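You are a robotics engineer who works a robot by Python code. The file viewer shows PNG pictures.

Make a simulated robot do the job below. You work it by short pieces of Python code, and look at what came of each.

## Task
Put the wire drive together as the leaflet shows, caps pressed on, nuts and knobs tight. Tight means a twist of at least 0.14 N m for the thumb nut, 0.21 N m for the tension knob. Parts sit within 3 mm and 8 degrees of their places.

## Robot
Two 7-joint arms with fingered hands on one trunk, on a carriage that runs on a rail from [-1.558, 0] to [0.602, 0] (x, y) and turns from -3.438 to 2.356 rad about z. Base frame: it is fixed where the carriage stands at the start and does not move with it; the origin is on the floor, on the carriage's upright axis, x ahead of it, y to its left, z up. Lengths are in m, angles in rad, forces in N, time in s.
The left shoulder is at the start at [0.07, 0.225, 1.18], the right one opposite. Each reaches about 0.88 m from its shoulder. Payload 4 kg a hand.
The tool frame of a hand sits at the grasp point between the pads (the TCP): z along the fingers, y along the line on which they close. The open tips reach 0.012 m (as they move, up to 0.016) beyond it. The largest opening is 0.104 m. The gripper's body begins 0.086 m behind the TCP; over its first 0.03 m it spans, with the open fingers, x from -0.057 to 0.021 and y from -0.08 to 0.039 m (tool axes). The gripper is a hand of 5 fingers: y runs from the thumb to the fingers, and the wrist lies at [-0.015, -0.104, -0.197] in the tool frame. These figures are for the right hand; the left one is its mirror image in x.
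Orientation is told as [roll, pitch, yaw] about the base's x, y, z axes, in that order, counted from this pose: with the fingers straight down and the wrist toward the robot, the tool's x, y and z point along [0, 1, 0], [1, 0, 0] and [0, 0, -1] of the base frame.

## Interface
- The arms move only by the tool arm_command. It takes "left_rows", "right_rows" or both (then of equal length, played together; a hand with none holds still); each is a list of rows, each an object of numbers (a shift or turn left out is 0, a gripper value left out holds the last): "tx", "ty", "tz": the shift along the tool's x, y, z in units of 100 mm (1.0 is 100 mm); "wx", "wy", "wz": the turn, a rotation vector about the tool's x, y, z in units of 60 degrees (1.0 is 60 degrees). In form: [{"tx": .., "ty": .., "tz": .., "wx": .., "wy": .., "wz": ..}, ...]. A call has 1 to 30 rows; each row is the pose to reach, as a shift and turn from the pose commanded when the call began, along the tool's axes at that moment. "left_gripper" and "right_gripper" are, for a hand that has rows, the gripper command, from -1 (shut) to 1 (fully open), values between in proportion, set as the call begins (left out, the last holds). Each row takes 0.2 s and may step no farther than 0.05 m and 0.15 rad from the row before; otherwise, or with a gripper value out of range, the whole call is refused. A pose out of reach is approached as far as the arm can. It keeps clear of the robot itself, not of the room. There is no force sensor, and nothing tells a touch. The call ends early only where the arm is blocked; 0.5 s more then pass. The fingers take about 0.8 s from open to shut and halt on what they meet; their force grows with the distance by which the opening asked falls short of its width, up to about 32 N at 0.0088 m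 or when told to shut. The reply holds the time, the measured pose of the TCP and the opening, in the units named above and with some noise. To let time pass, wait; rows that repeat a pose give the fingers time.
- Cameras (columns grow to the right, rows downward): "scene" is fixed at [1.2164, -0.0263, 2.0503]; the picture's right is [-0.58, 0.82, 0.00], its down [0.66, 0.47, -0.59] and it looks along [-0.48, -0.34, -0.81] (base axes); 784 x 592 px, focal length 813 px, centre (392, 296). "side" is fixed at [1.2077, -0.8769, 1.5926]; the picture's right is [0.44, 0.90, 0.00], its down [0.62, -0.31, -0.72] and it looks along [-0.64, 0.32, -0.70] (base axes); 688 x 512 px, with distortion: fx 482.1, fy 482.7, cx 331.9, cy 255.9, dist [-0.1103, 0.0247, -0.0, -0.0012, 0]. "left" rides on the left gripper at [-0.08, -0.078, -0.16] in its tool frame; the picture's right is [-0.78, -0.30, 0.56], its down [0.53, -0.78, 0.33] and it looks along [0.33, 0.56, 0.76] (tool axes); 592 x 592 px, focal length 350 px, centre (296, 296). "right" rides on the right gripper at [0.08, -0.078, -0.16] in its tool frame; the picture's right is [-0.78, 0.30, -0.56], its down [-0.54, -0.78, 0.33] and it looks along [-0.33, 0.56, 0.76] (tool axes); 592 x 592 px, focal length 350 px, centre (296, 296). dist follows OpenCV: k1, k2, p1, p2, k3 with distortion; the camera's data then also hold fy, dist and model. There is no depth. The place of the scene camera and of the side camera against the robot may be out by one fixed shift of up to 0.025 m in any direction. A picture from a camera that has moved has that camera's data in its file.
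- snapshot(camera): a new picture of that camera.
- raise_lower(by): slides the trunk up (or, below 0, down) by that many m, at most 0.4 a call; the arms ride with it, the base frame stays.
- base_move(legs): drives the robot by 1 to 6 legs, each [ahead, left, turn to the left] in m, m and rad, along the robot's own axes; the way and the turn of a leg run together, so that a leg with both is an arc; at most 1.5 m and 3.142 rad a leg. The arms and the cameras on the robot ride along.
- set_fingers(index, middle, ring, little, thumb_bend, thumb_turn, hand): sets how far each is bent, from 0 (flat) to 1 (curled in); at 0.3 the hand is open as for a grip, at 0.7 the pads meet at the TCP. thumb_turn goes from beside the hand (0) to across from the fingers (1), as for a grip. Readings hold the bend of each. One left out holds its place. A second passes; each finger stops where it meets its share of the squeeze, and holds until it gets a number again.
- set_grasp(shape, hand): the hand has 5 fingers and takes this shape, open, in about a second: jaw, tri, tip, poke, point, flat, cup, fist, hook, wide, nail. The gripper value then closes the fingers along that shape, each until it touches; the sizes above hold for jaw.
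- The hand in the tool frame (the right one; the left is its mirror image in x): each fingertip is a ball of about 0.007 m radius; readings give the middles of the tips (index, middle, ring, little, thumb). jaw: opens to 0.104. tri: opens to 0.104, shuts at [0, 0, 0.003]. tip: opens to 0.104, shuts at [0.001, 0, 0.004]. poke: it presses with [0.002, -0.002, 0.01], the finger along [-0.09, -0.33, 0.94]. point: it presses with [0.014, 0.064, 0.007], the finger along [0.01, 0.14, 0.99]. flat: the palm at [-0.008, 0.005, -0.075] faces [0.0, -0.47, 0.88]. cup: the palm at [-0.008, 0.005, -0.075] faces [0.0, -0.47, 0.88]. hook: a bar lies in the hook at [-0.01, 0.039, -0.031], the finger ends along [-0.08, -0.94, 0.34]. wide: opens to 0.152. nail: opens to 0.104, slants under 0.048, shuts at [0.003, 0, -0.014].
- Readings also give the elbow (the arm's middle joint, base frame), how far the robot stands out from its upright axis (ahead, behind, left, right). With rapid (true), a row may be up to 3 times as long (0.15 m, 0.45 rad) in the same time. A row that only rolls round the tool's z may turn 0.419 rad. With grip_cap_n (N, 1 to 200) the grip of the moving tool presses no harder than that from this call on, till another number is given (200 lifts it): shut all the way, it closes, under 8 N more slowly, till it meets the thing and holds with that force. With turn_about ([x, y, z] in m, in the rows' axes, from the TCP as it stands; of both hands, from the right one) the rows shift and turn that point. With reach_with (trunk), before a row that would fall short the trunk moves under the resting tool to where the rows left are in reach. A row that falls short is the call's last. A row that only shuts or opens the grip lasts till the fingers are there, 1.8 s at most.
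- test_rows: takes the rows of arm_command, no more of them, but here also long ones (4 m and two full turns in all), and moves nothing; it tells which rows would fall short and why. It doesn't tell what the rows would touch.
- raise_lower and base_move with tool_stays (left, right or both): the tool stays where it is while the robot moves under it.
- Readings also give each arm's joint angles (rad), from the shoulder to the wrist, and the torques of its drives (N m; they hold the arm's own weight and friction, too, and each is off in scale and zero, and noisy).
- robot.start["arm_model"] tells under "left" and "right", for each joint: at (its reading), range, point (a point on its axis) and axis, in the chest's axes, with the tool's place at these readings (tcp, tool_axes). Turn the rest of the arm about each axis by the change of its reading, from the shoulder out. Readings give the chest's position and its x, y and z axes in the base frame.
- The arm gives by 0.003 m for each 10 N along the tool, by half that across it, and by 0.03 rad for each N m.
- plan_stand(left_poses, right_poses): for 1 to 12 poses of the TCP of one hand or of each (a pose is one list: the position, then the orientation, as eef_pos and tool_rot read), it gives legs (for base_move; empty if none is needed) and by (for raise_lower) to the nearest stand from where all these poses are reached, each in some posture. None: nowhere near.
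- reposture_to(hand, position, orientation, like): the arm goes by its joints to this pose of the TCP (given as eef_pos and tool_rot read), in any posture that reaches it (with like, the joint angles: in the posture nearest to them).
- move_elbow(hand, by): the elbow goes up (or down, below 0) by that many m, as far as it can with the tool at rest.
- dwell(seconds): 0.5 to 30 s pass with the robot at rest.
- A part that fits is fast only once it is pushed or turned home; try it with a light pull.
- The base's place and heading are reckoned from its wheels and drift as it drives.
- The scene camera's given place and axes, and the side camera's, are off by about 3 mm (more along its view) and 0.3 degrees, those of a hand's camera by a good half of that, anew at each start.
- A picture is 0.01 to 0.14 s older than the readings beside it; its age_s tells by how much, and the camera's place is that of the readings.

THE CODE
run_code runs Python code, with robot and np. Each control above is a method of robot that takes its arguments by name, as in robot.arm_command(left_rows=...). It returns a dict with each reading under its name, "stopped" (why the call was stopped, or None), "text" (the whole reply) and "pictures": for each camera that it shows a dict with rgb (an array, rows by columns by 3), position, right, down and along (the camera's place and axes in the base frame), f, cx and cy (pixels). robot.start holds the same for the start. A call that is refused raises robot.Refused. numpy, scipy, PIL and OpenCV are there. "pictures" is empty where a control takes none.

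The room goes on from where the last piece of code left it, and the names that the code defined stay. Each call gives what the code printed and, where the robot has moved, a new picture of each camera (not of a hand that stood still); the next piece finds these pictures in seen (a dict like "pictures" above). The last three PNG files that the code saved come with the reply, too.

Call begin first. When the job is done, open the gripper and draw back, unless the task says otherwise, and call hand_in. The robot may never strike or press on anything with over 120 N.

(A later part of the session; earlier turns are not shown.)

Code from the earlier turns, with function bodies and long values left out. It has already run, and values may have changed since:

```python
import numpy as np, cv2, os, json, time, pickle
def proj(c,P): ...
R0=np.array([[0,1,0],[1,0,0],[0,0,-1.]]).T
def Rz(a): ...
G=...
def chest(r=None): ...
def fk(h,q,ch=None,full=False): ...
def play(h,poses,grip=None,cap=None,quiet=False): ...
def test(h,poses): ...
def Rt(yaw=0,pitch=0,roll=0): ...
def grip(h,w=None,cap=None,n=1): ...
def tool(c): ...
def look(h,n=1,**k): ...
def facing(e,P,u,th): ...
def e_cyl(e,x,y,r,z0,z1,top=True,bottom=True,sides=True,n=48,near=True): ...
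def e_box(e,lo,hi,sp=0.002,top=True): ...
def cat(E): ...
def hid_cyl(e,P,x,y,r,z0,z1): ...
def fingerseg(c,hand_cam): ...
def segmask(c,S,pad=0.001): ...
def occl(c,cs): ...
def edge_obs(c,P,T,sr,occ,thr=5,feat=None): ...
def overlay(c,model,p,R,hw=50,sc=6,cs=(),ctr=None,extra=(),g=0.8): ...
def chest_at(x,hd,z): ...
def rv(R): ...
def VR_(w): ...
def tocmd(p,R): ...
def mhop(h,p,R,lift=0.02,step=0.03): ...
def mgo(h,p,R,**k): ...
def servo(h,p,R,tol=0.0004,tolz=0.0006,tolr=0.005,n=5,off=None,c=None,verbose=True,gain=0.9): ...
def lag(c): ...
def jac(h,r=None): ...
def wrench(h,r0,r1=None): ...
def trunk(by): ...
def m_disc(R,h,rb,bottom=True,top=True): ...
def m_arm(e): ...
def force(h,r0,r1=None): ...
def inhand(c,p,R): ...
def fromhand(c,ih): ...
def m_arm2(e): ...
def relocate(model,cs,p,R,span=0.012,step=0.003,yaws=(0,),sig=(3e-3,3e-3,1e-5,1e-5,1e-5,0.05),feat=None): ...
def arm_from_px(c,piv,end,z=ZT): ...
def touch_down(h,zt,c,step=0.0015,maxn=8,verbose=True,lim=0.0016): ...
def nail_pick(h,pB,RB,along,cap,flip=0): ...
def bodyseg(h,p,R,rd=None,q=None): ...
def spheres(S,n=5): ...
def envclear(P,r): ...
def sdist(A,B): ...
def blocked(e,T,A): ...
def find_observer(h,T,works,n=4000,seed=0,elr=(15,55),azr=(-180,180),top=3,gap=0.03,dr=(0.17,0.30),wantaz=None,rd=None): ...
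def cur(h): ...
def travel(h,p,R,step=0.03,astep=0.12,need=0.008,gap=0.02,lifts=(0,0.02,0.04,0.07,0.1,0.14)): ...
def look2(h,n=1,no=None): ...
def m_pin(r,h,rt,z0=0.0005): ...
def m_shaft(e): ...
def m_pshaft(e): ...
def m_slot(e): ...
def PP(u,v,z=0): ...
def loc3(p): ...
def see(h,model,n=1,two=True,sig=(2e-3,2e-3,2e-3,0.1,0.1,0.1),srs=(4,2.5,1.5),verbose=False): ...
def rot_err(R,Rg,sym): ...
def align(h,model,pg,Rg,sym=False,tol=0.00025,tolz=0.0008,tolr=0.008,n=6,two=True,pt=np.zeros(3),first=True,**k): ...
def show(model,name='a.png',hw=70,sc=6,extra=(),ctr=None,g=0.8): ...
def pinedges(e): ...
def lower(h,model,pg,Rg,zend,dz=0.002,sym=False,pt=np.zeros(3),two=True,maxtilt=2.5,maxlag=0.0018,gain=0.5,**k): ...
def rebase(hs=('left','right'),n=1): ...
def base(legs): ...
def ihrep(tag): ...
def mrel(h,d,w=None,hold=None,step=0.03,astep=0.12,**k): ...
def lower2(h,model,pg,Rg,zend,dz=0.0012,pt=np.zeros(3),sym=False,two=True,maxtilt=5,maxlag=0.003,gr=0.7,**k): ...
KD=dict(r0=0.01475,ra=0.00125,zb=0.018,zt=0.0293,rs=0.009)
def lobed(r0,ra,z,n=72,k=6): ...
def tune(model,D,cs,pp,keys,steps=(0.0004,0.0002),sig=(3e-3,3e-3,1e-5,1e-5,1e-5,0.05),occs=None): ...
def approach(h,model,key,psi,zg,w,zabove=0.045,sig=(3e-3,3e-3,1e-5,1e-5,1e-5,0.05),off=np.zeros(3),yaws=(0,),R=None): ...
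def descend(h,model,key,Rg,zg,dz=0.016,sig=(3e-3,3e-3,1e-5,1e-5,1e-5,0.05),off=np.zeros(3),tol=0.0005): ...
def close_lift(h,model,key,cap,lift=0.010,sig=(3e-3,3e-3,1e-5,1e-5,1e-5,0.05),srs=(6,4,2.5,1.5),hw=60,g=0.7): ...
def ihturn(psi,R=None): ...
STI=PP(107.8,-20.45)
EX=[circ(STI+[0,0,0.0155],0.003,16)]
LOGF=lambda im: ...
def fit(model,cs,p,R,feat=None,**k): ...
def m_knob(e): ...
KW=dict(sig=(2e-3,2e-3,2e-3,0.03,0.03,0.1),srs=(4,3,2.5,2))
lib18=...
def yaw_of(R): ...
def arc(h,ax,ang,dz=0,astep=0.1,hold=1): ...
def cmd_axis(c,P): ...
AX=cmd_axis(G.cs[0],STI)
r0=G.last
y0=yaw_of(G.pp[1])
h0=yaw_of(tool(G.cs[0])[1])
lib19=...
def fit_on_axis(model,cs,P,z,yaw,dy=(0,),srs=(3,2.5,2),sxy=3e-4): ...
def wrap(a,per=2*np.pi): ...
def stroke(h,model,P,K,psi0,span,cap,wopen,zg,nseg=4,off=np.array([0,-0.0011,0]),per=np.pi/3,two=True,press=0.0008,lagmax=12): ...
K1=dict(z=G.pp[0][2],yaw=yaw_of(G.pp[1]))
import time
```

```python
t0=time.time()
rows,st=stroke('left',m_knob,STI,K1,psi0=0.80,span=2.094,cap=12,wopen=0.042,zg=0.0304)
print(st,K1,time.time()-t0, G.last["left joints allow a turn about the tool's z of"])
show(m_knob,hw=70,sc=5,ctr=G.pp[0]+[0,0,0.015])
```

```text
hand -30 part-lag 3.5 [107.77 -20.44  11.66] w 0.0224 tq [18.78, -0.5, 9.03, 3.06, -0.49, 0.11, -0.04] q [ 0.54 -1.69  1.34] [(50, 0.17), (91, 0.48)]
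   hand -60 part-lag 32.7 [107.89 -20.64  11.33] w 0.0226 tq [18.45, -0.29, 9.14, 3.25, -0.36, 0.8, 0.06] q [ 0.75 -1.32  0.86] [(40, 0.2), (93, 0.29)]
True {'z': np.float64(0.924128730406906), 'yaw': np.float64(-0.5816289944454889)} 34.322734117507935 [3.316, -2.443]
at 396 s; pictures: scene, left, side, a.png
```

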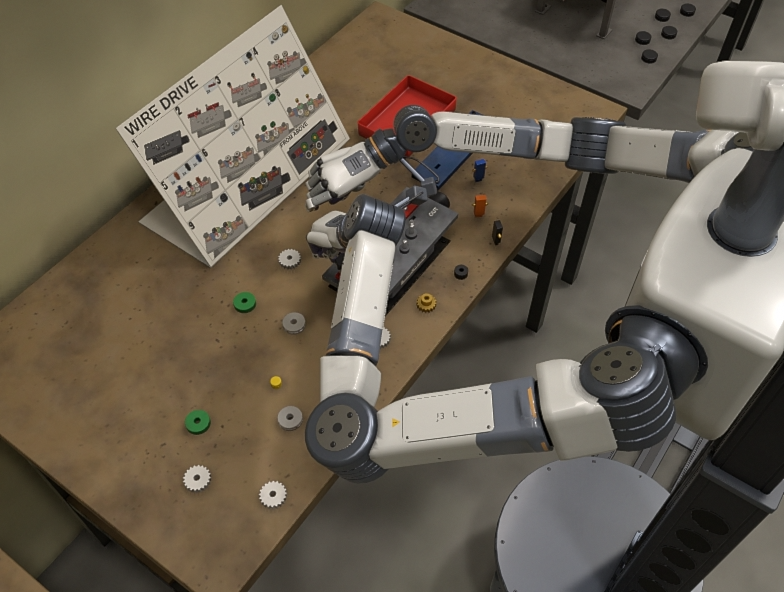

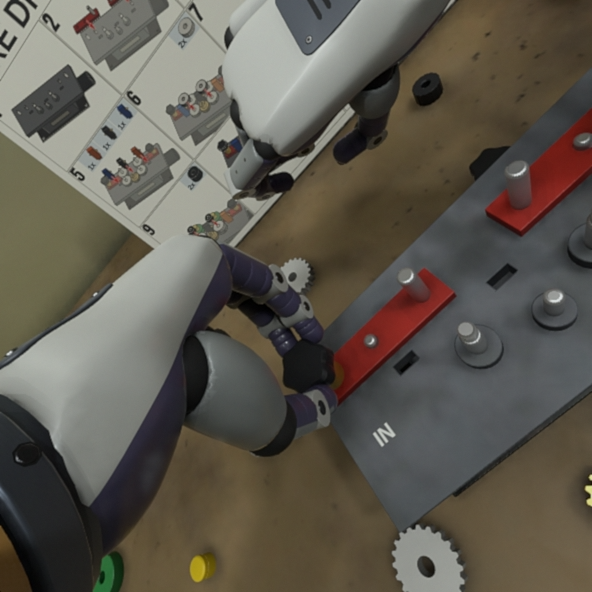

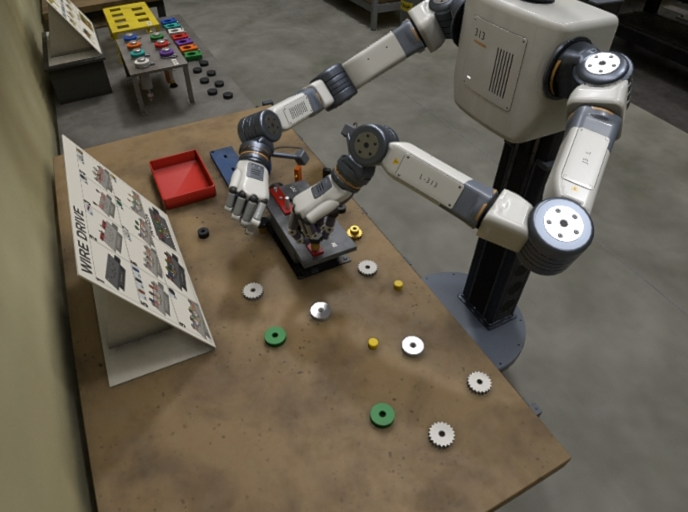

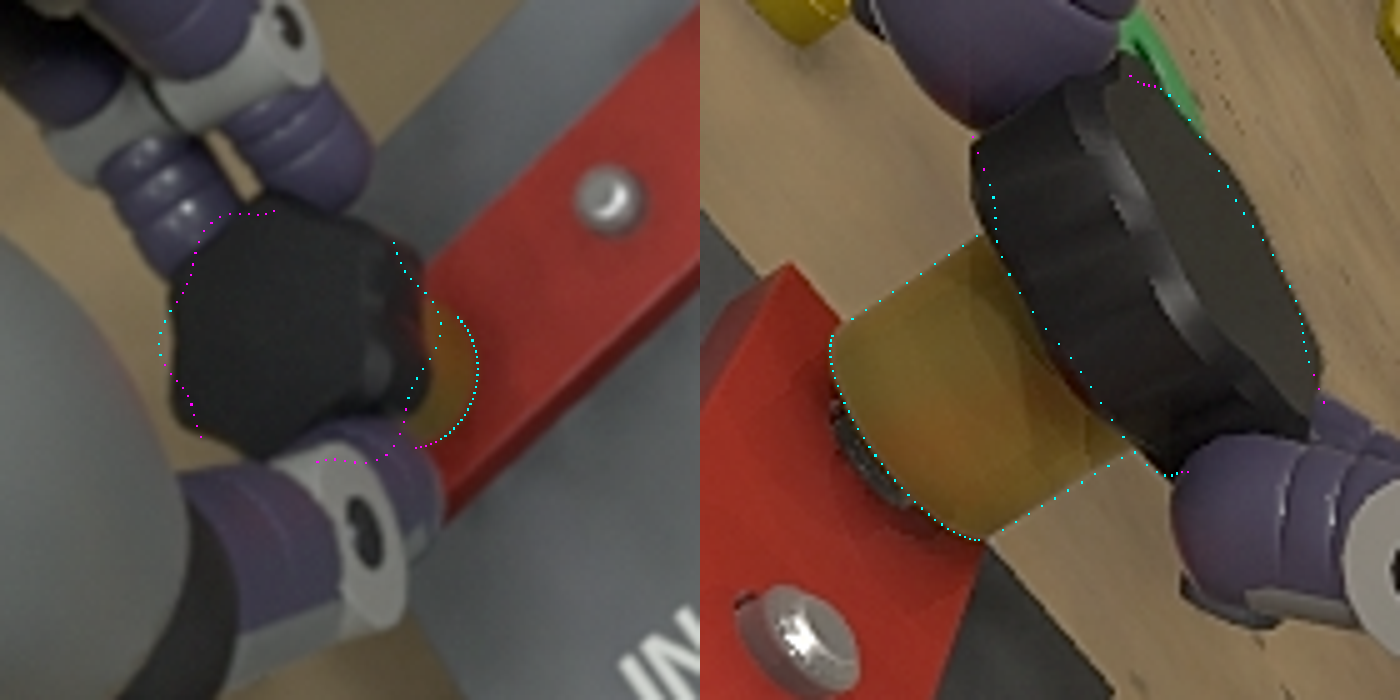

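```python
print(KD)
src='''
def knob_mask(c,p,yaw,ss=4):
    u0,v0=np.round(proj(c,p+[0,0,0.027])).astype(int)-70
    a=np.linspace(0,2*np.pi,96,endpoint=False); r=KD['r0']+KD['ra']*np.cos(6*a)
    ring=np.c_[r*np.cos(a+yaw),r*np.sin(a+yaw),0*a]
    T=proj(c,p+ring+[0,0,KD['h']]); B=proj(c,p+ring+[0,0,KD['z1']]); m=np.zeros((140*ss,140*ss),np.uint8)
    f=lambda X:np.round((X-[u0,v0]+0.5)*ss-0.5).astype(np.int32)
    cv2.fillPoly(m,[f(T)],1); cv2.fillPoly(m,[f(B)],1)
    for i in range(96): cv2.fillConvexPoly(m,f(np.array([T[i],T[i-1],B[i-1],B[i]])),1)
    return cv2.resize(m.astype(np.float32),(140,140),interpolation=cv2.INTER_AREA),(u0,v0)
'''
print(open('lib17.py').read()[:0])
import inspect
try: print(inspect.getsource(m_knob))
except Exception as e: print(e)
import dis
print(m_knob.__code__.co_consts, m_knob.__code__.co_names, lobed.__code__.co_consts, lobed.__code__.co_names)
P_,T_=m_knob(np.array([0.1,0,0.2])); print(np.unique((P_[:,2]*1000).round(1))); top=P_[P_[:,2]>P_[:,2].max()-1e-5]; print(np.c_[np.degrees(np.arctan2(top[:,1],top[:,0])),np.hypot(top[:,0],top[:,1])*1000].round(1)[:14])
```

```text
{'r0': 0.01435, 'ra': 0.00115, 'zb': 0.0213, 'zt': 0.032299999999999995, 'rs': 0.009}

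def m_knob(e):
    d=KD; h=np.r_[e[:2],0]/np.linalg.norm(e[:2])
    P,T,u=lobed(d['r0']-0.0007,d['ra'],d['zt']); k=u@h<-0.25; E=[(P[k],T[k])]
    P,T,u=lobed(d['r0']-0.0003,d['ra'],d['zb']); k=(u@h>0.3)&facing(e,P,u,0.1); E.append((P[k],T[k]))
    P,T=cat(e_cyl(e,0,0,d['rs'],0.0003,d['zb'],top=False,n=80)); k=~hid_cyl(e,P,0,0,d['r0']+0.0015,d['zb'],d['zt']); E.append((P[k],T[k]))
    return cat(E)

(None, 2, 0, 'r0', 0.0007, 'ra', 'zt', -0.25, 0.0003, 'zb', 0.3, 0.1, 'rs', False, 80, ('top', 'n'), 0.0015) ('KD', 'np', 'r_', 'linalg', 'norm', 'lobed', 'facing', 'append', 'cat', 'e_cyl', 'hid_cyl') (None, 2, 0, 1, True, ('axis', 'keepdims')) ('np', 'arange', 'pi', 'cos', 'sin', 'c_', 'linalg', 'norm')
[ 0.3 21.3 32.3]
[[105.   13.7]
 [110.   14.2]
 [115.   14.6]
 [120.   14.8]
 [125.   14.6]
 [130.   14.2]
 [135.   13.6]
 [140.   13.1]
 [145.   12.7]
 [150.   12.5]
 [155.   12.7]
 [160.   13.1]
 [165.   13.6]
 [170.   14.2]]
at 396 s; pictures: none, as the robot has not moved
```

```python
src='''
def knob_mask(c,p,yaw,ss=4):
    u0,v0=np.round(proj(c,p+[0,0,0.027])).astype(int)-50
    a=np.linspace(0,2*np.pi,72,endpoint=False); r=KD['r0']-0.0004+KD['ra']*np.cos(6*a)
    ring=np.c_[r*np.cos(a+yaw),r*np.sin(a+yaw),0*a]
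    T=proj(c,p+ring+[0,0,KD['zt']]); B=proj(c,p+ring+[0,0,KD['zb']]); m=np.zeros((100*ss,100*ss),np.uint8)
    f=lambda X:np.round((X-[u0,v0]+0.5)*ss-0.5).astype(np.int32)
    cv2.fillPoly(m,[f(T)],1); cv2.fillPoly(m,[f(B)],1)
    for i in range(72): cv2.fillConvexPoly(m,f(np.array([T[i],T[i-1],B[i-1],B[i]])),1)
    return cv2.resize(m.astype(np.float32),(100,100),interpolation=cv2.INTER_AREA),(u0,v0)
def knob_yaw(c,p,verbose=False):
    ys=np.radians(np.arange(0,60,3)); M=[knob_mask(c,p,y) for y in ys]; u0,v0=M[0][1]; M=np.array([m for m,_ in M]); D=M-M.mean(0)
    im=cv2.getRectSubPix(c['rgb'].astype(np.float32),(100,100),(u0+49.5,v0+49.5)); ref=np.median(im[M.min(0)>0.99],axis=0)
    d=np.linalg.norm(im-ref,axis=2); dark=np.clip(1-(d-8)/25,0,1)
    s=np.array([(x*(dark-M.mean(0))).sum() for x in D]); z=(s*np.exp(6j*ys)).sum(); y=np.angle(z)/6
    q=abs(z)*2/len(ys)/(D[0]**2).sum()
    if verbose: print('yaw %.1f q %.2f'%(np.degrees(y),q))
    return y,q
'''
open('lib20.py','w').write(src); exec(src)
for c in G.cs: knob_yaw(c,G.pp[0],True)
y,q=knob_yaw(G.cs[0],G.pp[0]); print(np.degrees(wrap(K1['yaw'],np.pi/3)))
G.pp=(G.pp[0],Rz(y)); show(m_knob,hw=70,sc=5,ctr=G.pp[0]+[0,0,0.015])
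```

```text
yaw -0.8 q 0.38
yaw -12.5 q 0.25
26.675113375835483
at 396 s; pictures: a.png
```

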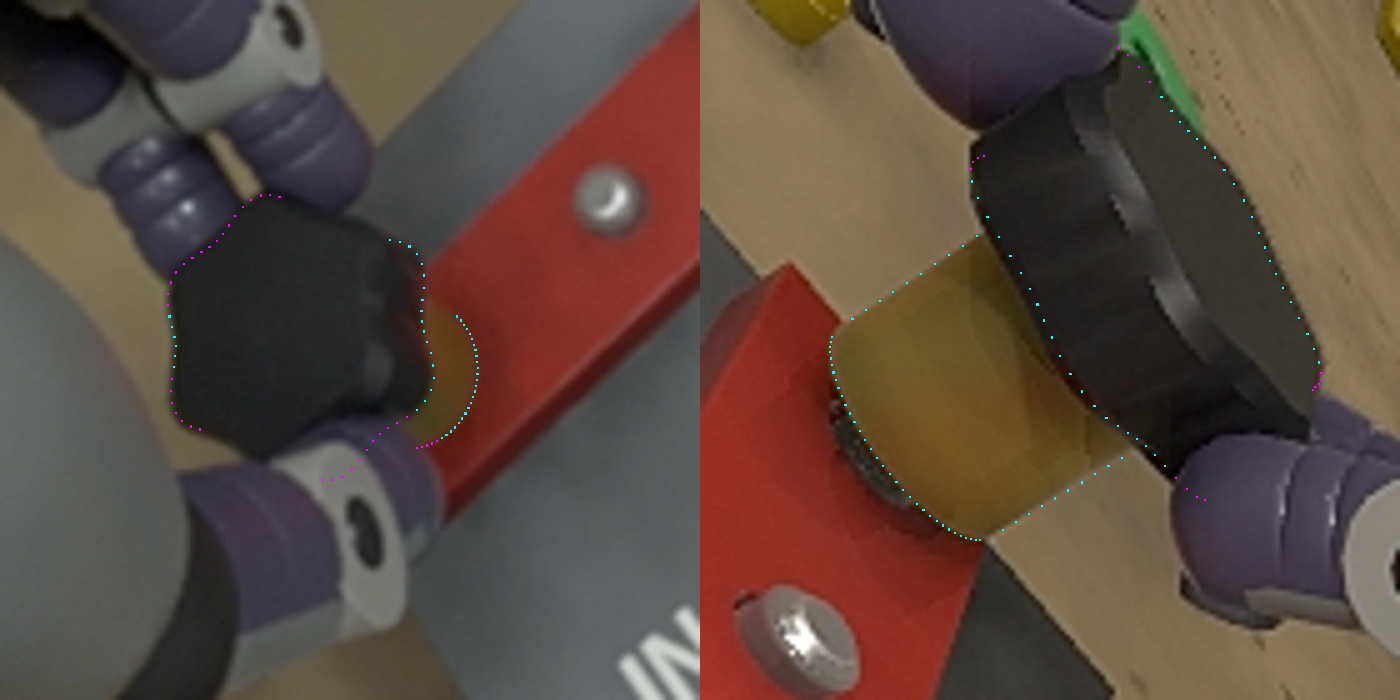

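```python
src='''
def torq(h,n=6):
    T=[];Q=[]
    for i in range(n):
        r=robot.snapshot(camera=h); r=r if h+'_joint torques' in r else G.last; T.append(r[h+'_joint torques']); Q.append(r[h+'_joint angles'])
    return np.mean(T,0),np.mean(Q,0),np.std(T,0)
def wrist_twist(h,t,q):
    "moment of the wrist drives about the line wrist-TCP, as a twist about the upright (clockwise from above +)"
    P,R,pts,axs=fk(h,q,chest(),True); M=np.linalg.solve(axs[4:],t[4:]); d=P-pts[5]
    return (M@d)/d[2]*-1
def kfit(cs,P,K):
    y,q=knob_yaw(cs[0],np.array([P[0],P[1],K['z']]))
    pp=fit(m_knob,cs,np.array([P[0],P[1],K['z']]),Rz(y),sig=(3e-4,3e-4,1e-3,1e-5,1e-5,1e-5),srs=(3,2,1.5),verbose=False)
    y,q=knob_yaw(cs[0],pp[0]); G.pp=(pp[0],Rz(y)); G.cs=cs; return pp[0],y,q
def hyaw(c): return wrap(yaw_of(tool(c)[1]@R0.T)+np.pi/2)
def stroke(h,P,K,psi0,span,cap,wopen,zg,nseg=4,off=np.array([0,-0.0011,0]),per=np.pi/3,two=True,press=0.0008,lagmax=12,fitf=kfit,regrip=True):
    L=lambda:(list(look2(h)) if two else [look(h)])
    if regrip:
        grip(h,wopen); c=look(h); ax=cmd_axis(c,P); arc(h,ax,wrap(psi0-hyaw(c)),astep=0.14)
        c=servo(h,np.array([P[0],P[1],K['z']+zg]),Rt(psi0),tol=0.0006,tolz=0.0008,tolr=0.015,n=3,off=off,verbose=False); G.ax=cmd_axis(c,P)
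        grip(h,None,cap=cap); mrel(h,[0,0,-press],hold=2)
    cs=L(); p_,y,q=fitf(cs,P,K); K['yaw']+=wrap(y-K['yaw'],per); h0=hyaw(cs[0]); y0=K['yaw']; rows=[]; prev=0
    t,qq,sd=torq(h,4); print('  start psi %.0f knob %.0f'%(np.degrees(h0),np.degrees(y0)),loc3(p_),'twist %.3f'%wrist_twist(h,t,qq))
    for k in range(nseg):
        arc(h,G.ax,-span/nseg,dz=-0.0001); cs=L(); hy=hyaw(cs[0])-h0; d=hy-prev; prev=hy
        p_,y,q=fitf(cs,P,K); K['yaw']+=d+wrap(y-K['yaw']-d-0.3,per)+0.3; K['z']=p_[2]
        lagd=np.degrees(K['yaw']-y0-hy); t,qq,sd=torq(h,4); tw=wrist_twist(h,t,qq); rows.append((hy,lagd,tw,t,qq,p_))
        print('   hand %.0f lag %.1f q %.2f'%(np.degrees(hy),lagd,q),loc3(p_),'w',G.last[h+'_gripper_width'],'twist %.3f'%tw,t[4:].round(2),'armlag',lag(cs[0])[0].round(1),lag(cs[0])[1].round(0))
        if lagd>lagmax or not G.ok: return rows,True
    return rows,False
'''
open('lib21.py','w').write(src); exec(src)
print(torq('left',8))
K1['yaw']=y; LOG=[]
t0=time.time()
for i in range(2):
    rows,st=stroke('left',STI,K1,psi0=0.80,span=2.094,cap=12,wopen=0.042,zg=0.0304); LOG.append(rows)
    print(st,time.time()-t0)
    if st: break
show(m_knob,hw=70,sc=5,ctr=G.pp[0]+[0,0,0.015])
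```

```text
(array([18.45, -0.29,  9.14,  3.25, -0.36,  0.8 ,  0.06]), array([ 1.112,  0.614, -1.183,  1.813,  0.747, -1.321,  0.857]), array([0., 0., 0., 0., 0., 0., 0.]))
  start psi 46 knob -3 [107.96 -20.53  11.42] twist -0.030
   hand -30 lag 3.8 q 0.37 [107.88 -20.56  11.43] w 0.0234 twist 0.158 [-1.11  0.33 -0.05] armlag [ 0.1 -0.8  3.2] [-3. -4. -1.]
   hand -60 lag 5.6 q 0.41 [107.74 -20.6   11.45] w 0.0231 twist 0.129 [-0.89  0.92 -0.01] armlag [ 0.4 -0.9  3.1] [ 0. -2.  1.]
   hand -89 lag 4.1 q 0.32 [107.77 -20.71  11.26] w 0.0226 twist 0.192 [-0.39  1.51 -0.08] armlag [ 0.7 -0.8  3.4] [-2. -3.  9.]
   hand -120 lag 5.3 q 0.33 [107.67 -20.65  11.15] w 0.0224 twist 0.237 [ 0.38  1.52 -0.17] armlag [ 1.  -1.   3.2] [-1. -1.  5.]
False 66.72497749328613
  start psi 46 knob -119 [107.8  -20.54  11.46] twist -0.021
   hand -30 lag 3.4 q 0.36 [107.83 -20.53  11.26] w 0.0197 twist 0.082 [-0.64  0.07 -0.04] armlag [ 0.  -0.9  2.6] [ 3. -1. 11.]
   hand -60 lag 3.7 q 0.43 [107.73 -20.56  11.11] w 0.0198 twist 0.071 [-0.89  0.36 -0.05] armlag [-0.3 -1.1  2.6] [ 0.  3. 11.]
   hand -89 lag 1.3 q 0.30 [107.7  -20.65  10.85] w 0.0187 twist 0.233 [-0.49  1.06 -0.17] armlag [-0.5 -1.   3. ] [ 3. -2. 13.]
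   hand -120 lag 1.3 q 0.32 [107.77 -20.51  11.03] w 0.0186 twist 0.149 [ 0.08  1.16 -0.14] armlag [-0.5 -0.8  2.7] [-1. -1.  7.]
False 137.09917974472046
at 424 s; pictures: scene, left, side, a.png
```

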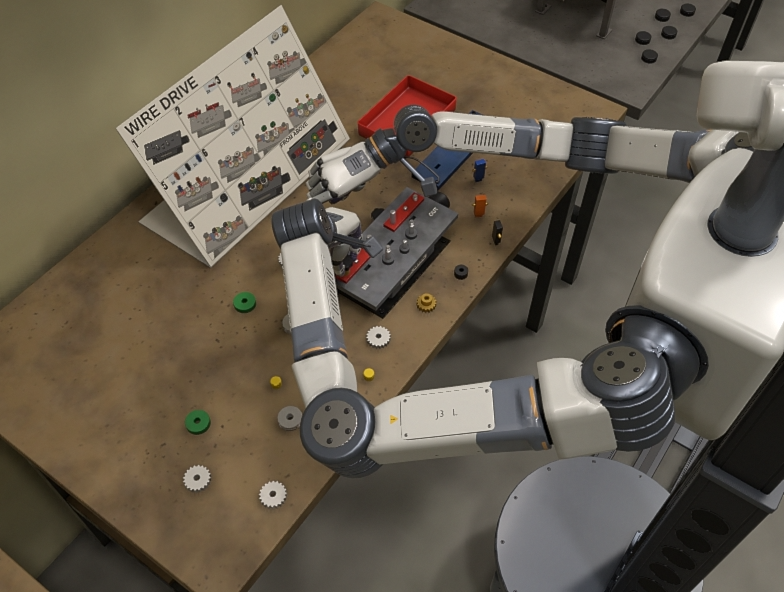

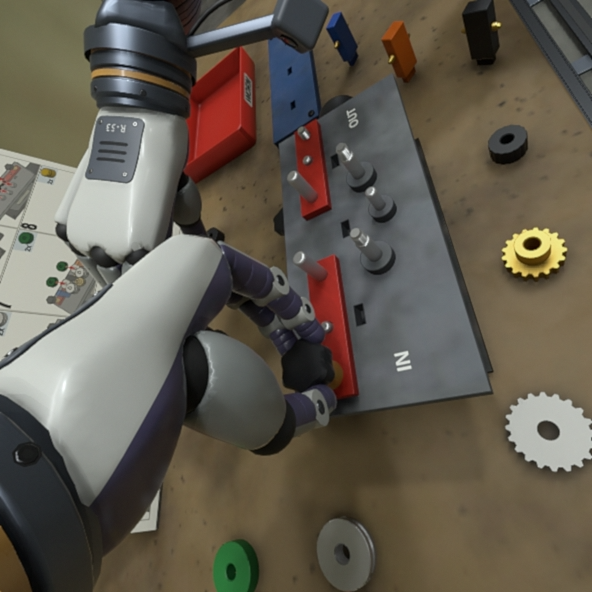

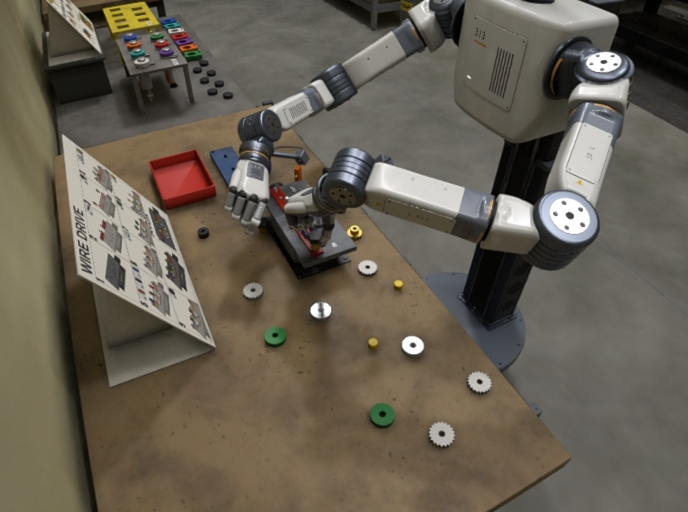

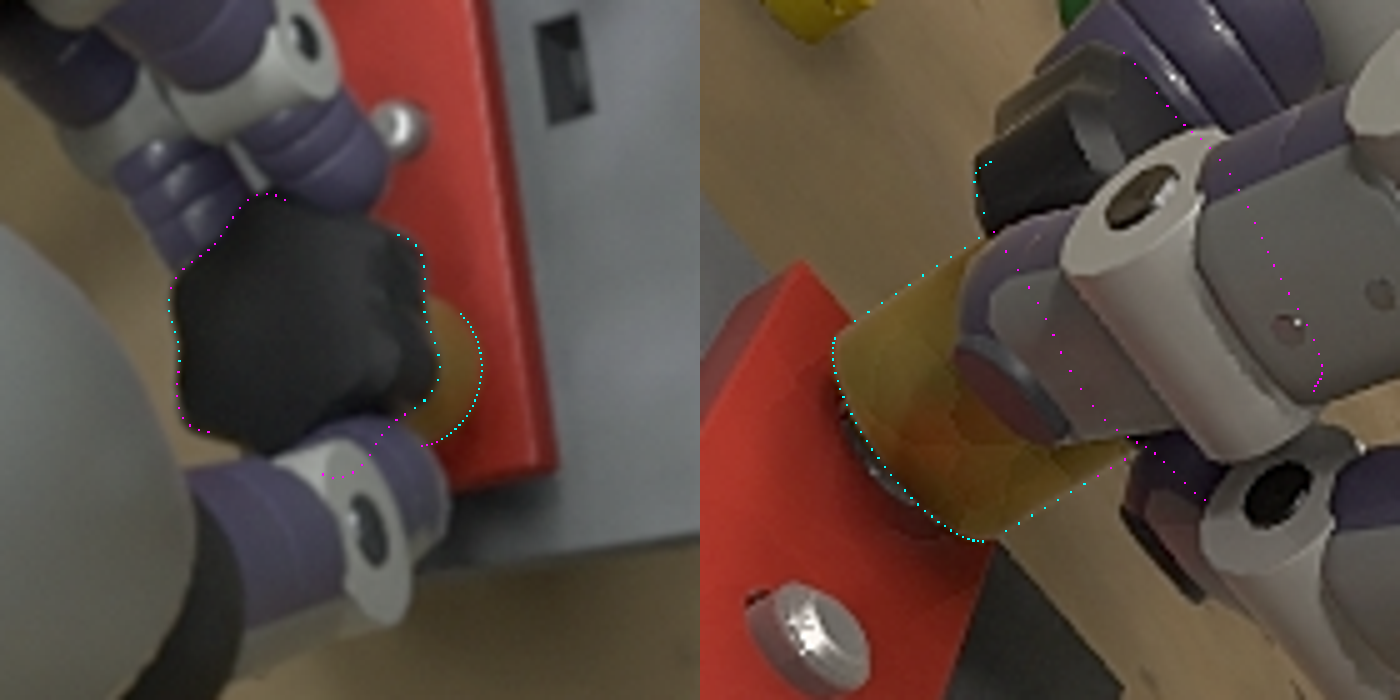

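```python
def torq(h,n=1):
    r=G.last; return np.array(r[h+'_joint torques']),np.array(r[h+'_joint angles']),0
t0=time.time()
for i in range(3):
    rows,st=stroke('left',STI,K1,psi0=0.80,span=2.094,cap=12,wopen=0.042,zg=0.0304); LOG.append(rows)
    print(st,time.time()-t0)
    if st: break
show(m_knob,hw=70,sc=5,ctr=G.pp[0]+[0,0,0.015])
```

```text
start psi 46 knob -239 [107.89 -20.53  10.8 ] twist 0.018
   hand -30 lag 4.4 q 0.37 [107.78 -20.47  10.86] w 0.0198 twist 0.107 [-0.45 -0.42 -0.15] armlag [-0.3 -1.5  3.1] [-3. -2.  5.]
   hand -60 lag 1.4 q 0.41 [107.79 -20.57  10.55] w 0.0195 twist 0.145 [-0.78  0.04 -0.16] armlag [-0.7 -1.2  3.3] [-2. -3.  6.]
   hand -90 lag 3.0 q 0.35 [107.8  -20.52  10.77] w 0.0191 twist 0.236 [-0.41  0.63 -0.2 ] armlag [-0.1 -1.4  3.3] [-3. -4. -0.]
   hand -120 lag 4.1 q 0.33 [107.67 -20.61  10.29] w 0.019 twist 0.200 [ 0.35  0.97 -0.13] armlag [-0.5 -1.6  3.1] [-4. -1.  1.]
False 48.37108325958252
  start psi 46 knob -357 [108.02 -20.57  10.32] twist 0.079
   hand -30 lag 2.5 q 0.38 [107.77 -20.53  10.25] w 0.0194 twist 0.127 [-0.45  0.09 -0.08] armlag [ 0.1 -1.4  3.2] [-0. -4.  4.]
   hand -59 lag 1.7 q 0.44 [107.75 -20.53  10.19] w 0.0192 twist 0.103 [-0.7   0.32 -0.07] armlag [ 0.3 -1.8  2.9] [-1. -4. 10.]
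   hand -90 lag 2.9 q 0.33 [107.76 -20.6    9.94] w 0.0197 twist 0.125 [-0.04  1.3   0.01] armlag [ 0.  -1.7  3. ] [-1. -3.  4.]
   hand -120 lag 3.3 q 0.34 [107.61 -20.65   9.77] w 0.0198 twist 0.113 [ 0.63  1.34 -0.02] armlag [ 0.  -2.2  2.9] [-6. -0. -2.]
False 97.57003831863403
  start psi 46 knob -476 [107.91 -20.5    9.98] twist 0.067
   hand -30 lag 1.2 q 0.35 [107.85 -20.54   9.82] w 0.0204 twist -0.021 [-0.54 -0.13  0.02] armlag [-0.3 -2.2  3.3] [-3. -4. -0.]
   hand -60 lag 3.0 q 0.43 [107.83 -20.53   9.73] w 0.0202 twist 0.066 [-0.24 -0.07 -0.08] armlag [-0.7 -1.8  3. ] [-4. -3.  5.]
   hand -90 lag 1.8 q 0.30 [107.79 -20.62   9.6 ] w 0.0207 twist 0.053 [-0.14  0.56 -0.01] armlag [-1.  -1.5  2.8] [-3.  4.  3.]
   hand -120 lag 2.2 q 0.30 [107.66 -20.61   9.47] w 0.0219 twist 0.076 [ 0.1   0.65 -0.06] armlag [-0.6 -1.1  2.6] [-3.  2.  2.]
False 137.49513268470764
at 469 s; pictures: scene, left, side, a.png
```

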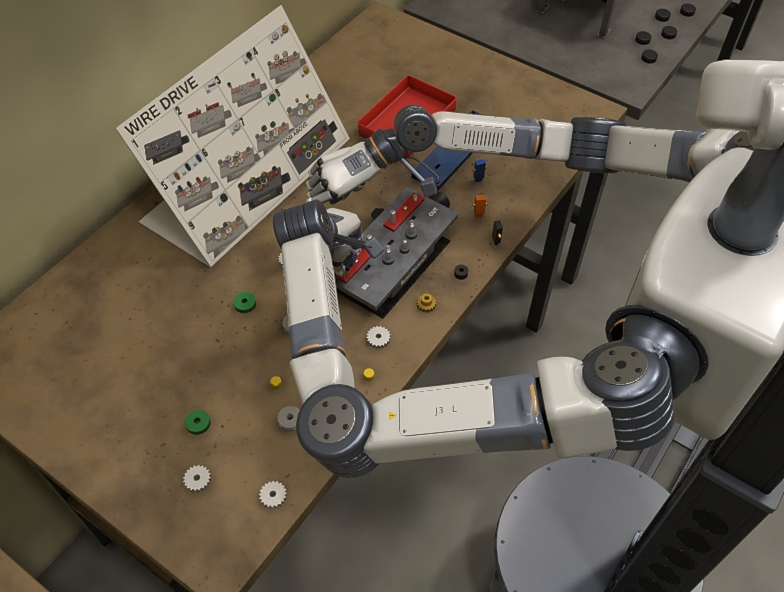

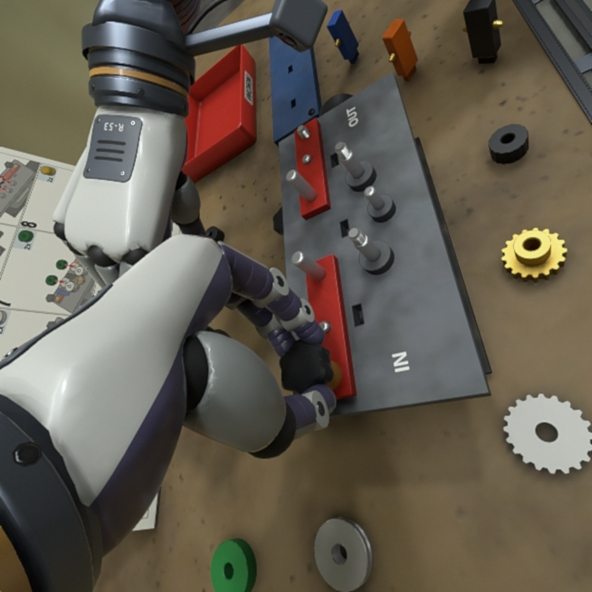

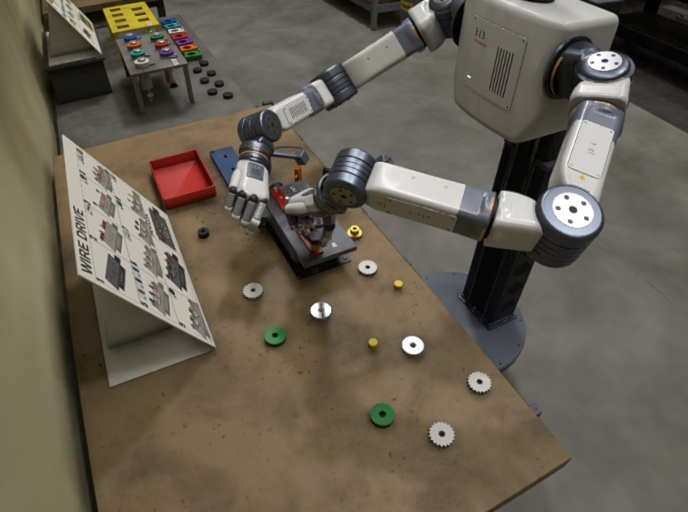

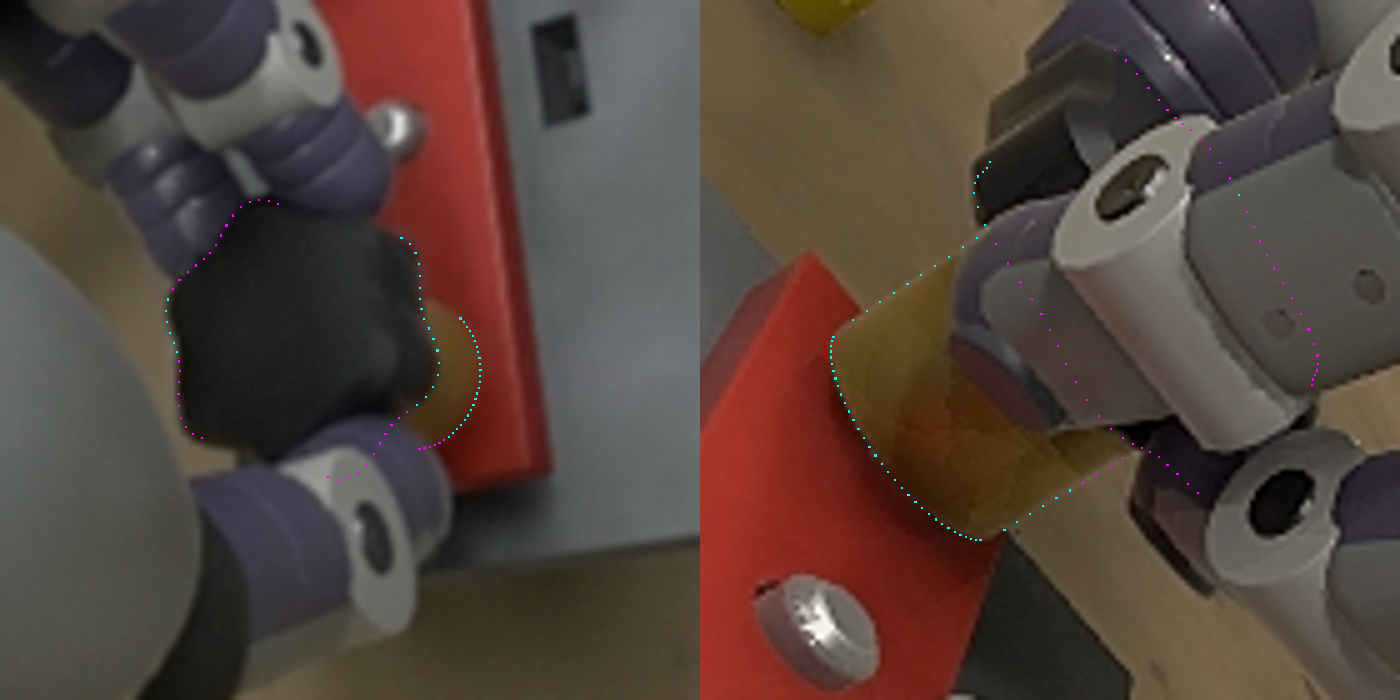

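```python
t0=time.time()
for i in range(4):
    rows,st=stroke('left',STI,K1,psi0=0.80,span=2.094,cap=12,wopen=0.042,zg=0.0304); LOG.append(rows)
    print(st,time.time()-t0)
    if st: break
show(m_knob,hw=70,sc=5,ctr=G.pp[0]+[0,0,0.015])
```

```text
start psi 46 knob -595 [108.08 -20.61   9.08] twist 0.032
   hand -30 lag 3.0 q 0.39 [107.87 -20.5    9.39] w 0.0211 twist 0.014 [-0.37 -0.08 -0.01] armlag [ 0.3 -1.6  2.8] [-2. -5. -1.]
   hand -60 lag 2.6 q 0.41 [107.69 -20.52   9.45] w 0.0217 twist 0.032 [-0.47  0.53  0.04] armlag [-0.3 -1.9  2.7] [-1. -5.  0.]
   hand -90 lag 4.1 q 0.32 [107.76 -20.63   9.23] w 0.0217 twist 0.082 [-0.57  0.9  -0.07] armlag [-0.6 -1.8  2.9] [-3. -1.  3.]
   hand -120 lag 2.3 q 0.23 [107.61 -20.54   9.04] w 0.0209 twist 0.111 [ 0.01  1.07 -0.12] armlag [-0.8 -1.2  3. ] [-2.  3.  0.]
False 44.606499433517456
  start psi 46 knob -715 [107.9  -20.48   9.06] twist 0.048
   hand -30 lag 3.5 q 0.35 [107.93 -20.6    8.81] w 0.0229 twist 0.003 [-0.41  0.19  0.05] armlag [ 0.1 -2.1  3.1] [-2. -4.  2.]
   hand -60 lag 0.8 q 0.41 [107.77 -20.55   8.95] w 0.0224 twist -0.008 [-0.26  0.25  0.04] armlag [-0.7 -2.   2.7] [-4.  1.  6.]
   hand -90 lag 4.0 q 0.32 [107.75 -20.55   8.76] w 0.0233 twist 0.237 [-0.04  0.94 -0.11] armlag [-0.6 -2.1  2.8] [-1. -4.  4.]
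   hand -120 lag 1.7 q 0.27 [107.73 -20.59   8.68] w 0.0212 twist 0.200 [ 0.39  0.61 -0.11] armlag [-0.6 -1.7  3.2] [-1. -1. -0.]
False 86.27989220619202
  start psi 46 knob -834 [107.96 -20.54   8.53] twist 0.084
   hand -30 lag 1.1 q 0.36 [107.91 -20.52   8.44] w 0.0204 twist -0.011 [-1.02  0.34  0.12] armlag [ 0.4 -1.   2.7] [ 1. -3.  6.]
   hand -60 lag 0.3 q 0.40 [107.84 -20.58   8.42] w 0.0201 twist 0.236 [-0.91  0.84 -0.1 ] armlag [-0.1 -1.   2.8] [-3. -4.  0.]
   hand -90 lag 1.1 q 0.35 [107.78 -20.6    8.66] w 0.0195 twist 0.191 [-0.54  1.66 -0.08] armlag [-0.  -0.8  3. ] [-3.  3.  5.]
   hand -120 lag 0.2 q 0.34 [107.64 -20.56   8.46] w 0.0196 twist 0.169 [ 0.26  1.81 -0.14] armlag [ 0.3 -0.9  2.9] [-4. -2.  7.]
False 126.93987321853638
  start psi 46 knob -953 [108.04 -20.6    8.2 ] twist 0.049
   hand -30 lag 1.7 q 0.34 [107.8  -20.54   8.43] w 0.0218 twist 0.150 [-0.61 -0.55 -0.19] armlag [-0.7 -1.3  2.8] [-1. -4.  3.]
   hand -60 lag -0.6 q 0.42 [107.76 -20.51   8.29] w 0.024 twist 0.111 [-0.4   0.42 -0.04] armlag [-1.  -1.5  2.3] [ 1. -3. 10.]
   hand -90 lag 0.2 q 0.28 [107.74 -20.63   8.2 ] w 0.0231 twist 0.164 [-0.63  0.93 -0.14] armlag [-0.1 -1.9  2.6] [-4. -3.  3.]
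   hand -120 lag 1.6 q 0.32 [107.75 -20.54   8.01] w 0.0213 twist 0.199 [ 0.46  1.18 -0.11] armlag [ 0.  -1.6  3. ] [-3.  1.  4.]
False 171.4338357448578
at 530 s; pictures: scene, side, a.png
```

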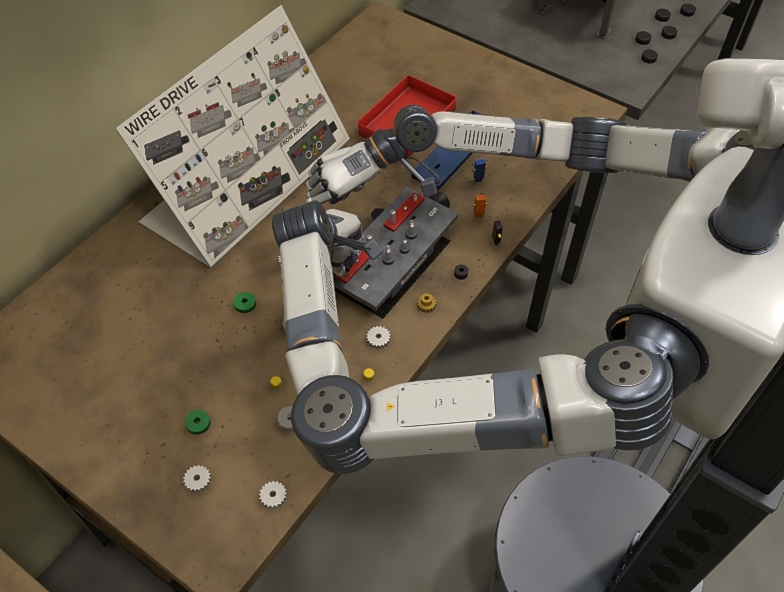

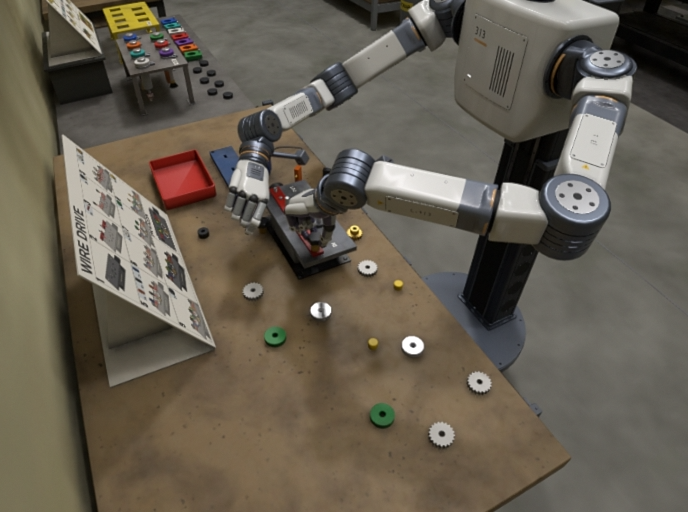

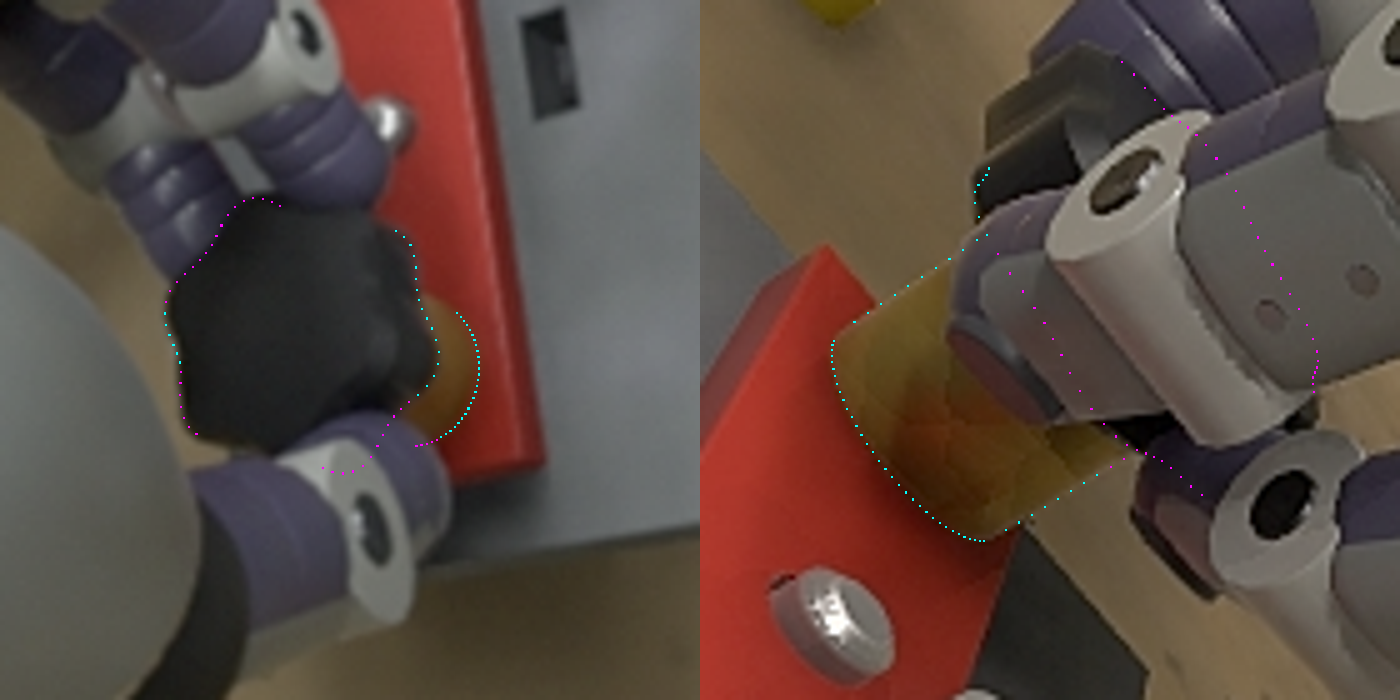

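```python
t0=time.time()
for i in range(3):
    rows,st=stroke('left',STI,K1,psi0=0.80,span=2.094,cap=12,wopen=0.042,zg=0.0304,nseg=8,lagmax=10); LOG.append(rows)
    print(st,time.time()-t0)
    if st: break
show(m_knob,hw=70,sc=5,ctr=G.pp[0]+[0,0,0.015])
```

```text
start psi 46 knob -1072 [107.93 -20.62   7.69] twist 0.040
   hand -15 lag 2.6 q 0.38 [107.67 -20.48   7.87] w 0.0209 twist -0.016 [-0.19 -0.35 -0.02] armlag [ 0.1 -1.7  3.4] [-3. -6.  7.]
   hand -30 lag 1.1 q 0.39 [107.8  -20.48   7.97] w 0.0214 twist 0.014 [-0.43  0.22  0.05] armlag [ 0.1 -1.8  3.5] [-4. -2.  0.]
   hand -45 lag -0.5 q 0.48 [107.9  -20.56   7.63] w 0.0219 twist 0.011 [-0.33  0.25  0.04] armlag [-0.1 -2.   3.2] [-1. -2.  1.]
   hand -60 lag 1.0 q 0.42 [107.79 -20.56   7.81] w 0.021 twist 0.220 [-0.45  0.34 -0.15] armlag [-0.1 -1.9  3.2] [-3. -2.  5.]
   hand -75 lag 1.2 q 0.36 [107.79 -20.56   7.78] w 0.022 twist 0.218 [-0.11  0.66 -0.1 ] armlag [-0.1 -2.1  3.4] [ 1. -2.  3.]
   hand -90 lag -0.7 q 0.28 [107.74 -20.62   7.89] w 0.0219 twist 0.035 [0.03 0.54 0.03] armlag [-0.6 -1.7  3.2] [-1. -2.  8.]
   hand -105 lag -0.2 q 0.25 [107.72 -20.58   7.61] w 0.0218 twist 0.066 [ 0.11  0.61 -0.01] armlag [-0.4 -1.5  3.2] [-4. -2.  2.]
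   hand -120 lag 1.8 q 0.31 [107.67 -20.58   7.59] w 0.0202 twist 0.258 [ 0.51  0.56 -0.13] armlag [-0.5 -1.   3.4] [-1.  1.  2.]
False 64.2778377532959
  start psi 46 knob -1192 [107.95 -20.56   7.43] twist 0.045
   hand -15 lag 1.4 q 0.35 [107.72 -20.53   7.72] w 0.0209 twist 0.080 [-0.66 -0.71 -0.11] armlag [ 0.3 -0.9  3. ] [2. 1. 8.]
   hand -30 lag 1.8 q 0.38 [107.81 -20.47   7.63] w 0.0209 twist 0.138 [-0.96 -0.23 -0.1 ] armlag [ 0.2 -1.   3.1] [-2.  3. -1.]
   hand -45 lag 2.2 q 0.51 [107.79 -20.47   7.61] w 0.0209 twist 0.088 [-1.15 -0.51 -0.14] armlag [-0.  -0.8  3.2] [ 1. -3.  2.]
   hand -60 lag 2.0 q 0.44 [107.8  -20.5    7.57] w 0.0209 twist 0.134 [-1.09 -0.13 -0.17] armlag [-0.1 -0.8  3.1] [-4.  3. -1.]
   hand -75 lag 1.9 q 0.39 [107.78 -20.57   7.54] w 0.0209 twist 0.232 [-0.95  0.57 -0.2 ] armlag [-0.3 -0.8  3.1] [ 1. -2.  5.]
   hand -90 lag 0.0 q 0.29 [107.79 -20.64   7.3 ] w 0.0209 twist 0.262 [-0.69  1.01 -0.22] armlag [-0.2 -0.4  3.1] [-2. -2.  4.]
   hand -105 lag 0.6 q 0.24 [107.74 -20.58   7.39] w 0.0222 twist 0.195 [-0.22  1.02 -0.16] armlag [-0.2 -0.7  3. ] [-3. -3.  2.]
   hand -120 lag 3.1 q 0.30 [107.64 -20.53   7.24] w 0.0224 twist 0.243 [-0.06  1.13 -0.24] armlag [-0.  -1.   2.9] [-3. -2. 10.]
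False 125.4378433227539
  start psi 46 knob -1307 [107.89 -20.5    7.23] twist 0.120
   hand -15 lag 4.6 q 0.37 [107.95 -20.53   6.96] w 0.0222 twist 0.128 [-0.38  0.04 -0.07] armlag [ 1.  -1.4  3.9] [0. 0. 7.]
   hand -30 lag 5.6 q 0.37 [107.92 -20.51   7.13] w 0.022 twist 0.186 [-0.81 -0.11 -0.13] armlag [ 1.  -1.4  3.9] [ 2. -3.  6.]
   hand -45 lag 7.0 q 0.51 [107.91 -20.5    7.1 ] w 0.0221 twist 0.331 [-0.35  0.39 -0.22] armlag [ 0.9 -1.1  3.9] [-2.  1. 11.]
   hand -60 lag 10.3 q 0.45 [107.89 -20.56   7.07] w 0.0222 twist 0.354 [-0.49  0.55 -0.23] armlag [ 0.9 -1.2  3.8] [-0. -4. 11.]
True 167.45564723014832
at 577 s; pictures: scene, left, side, a.png
```

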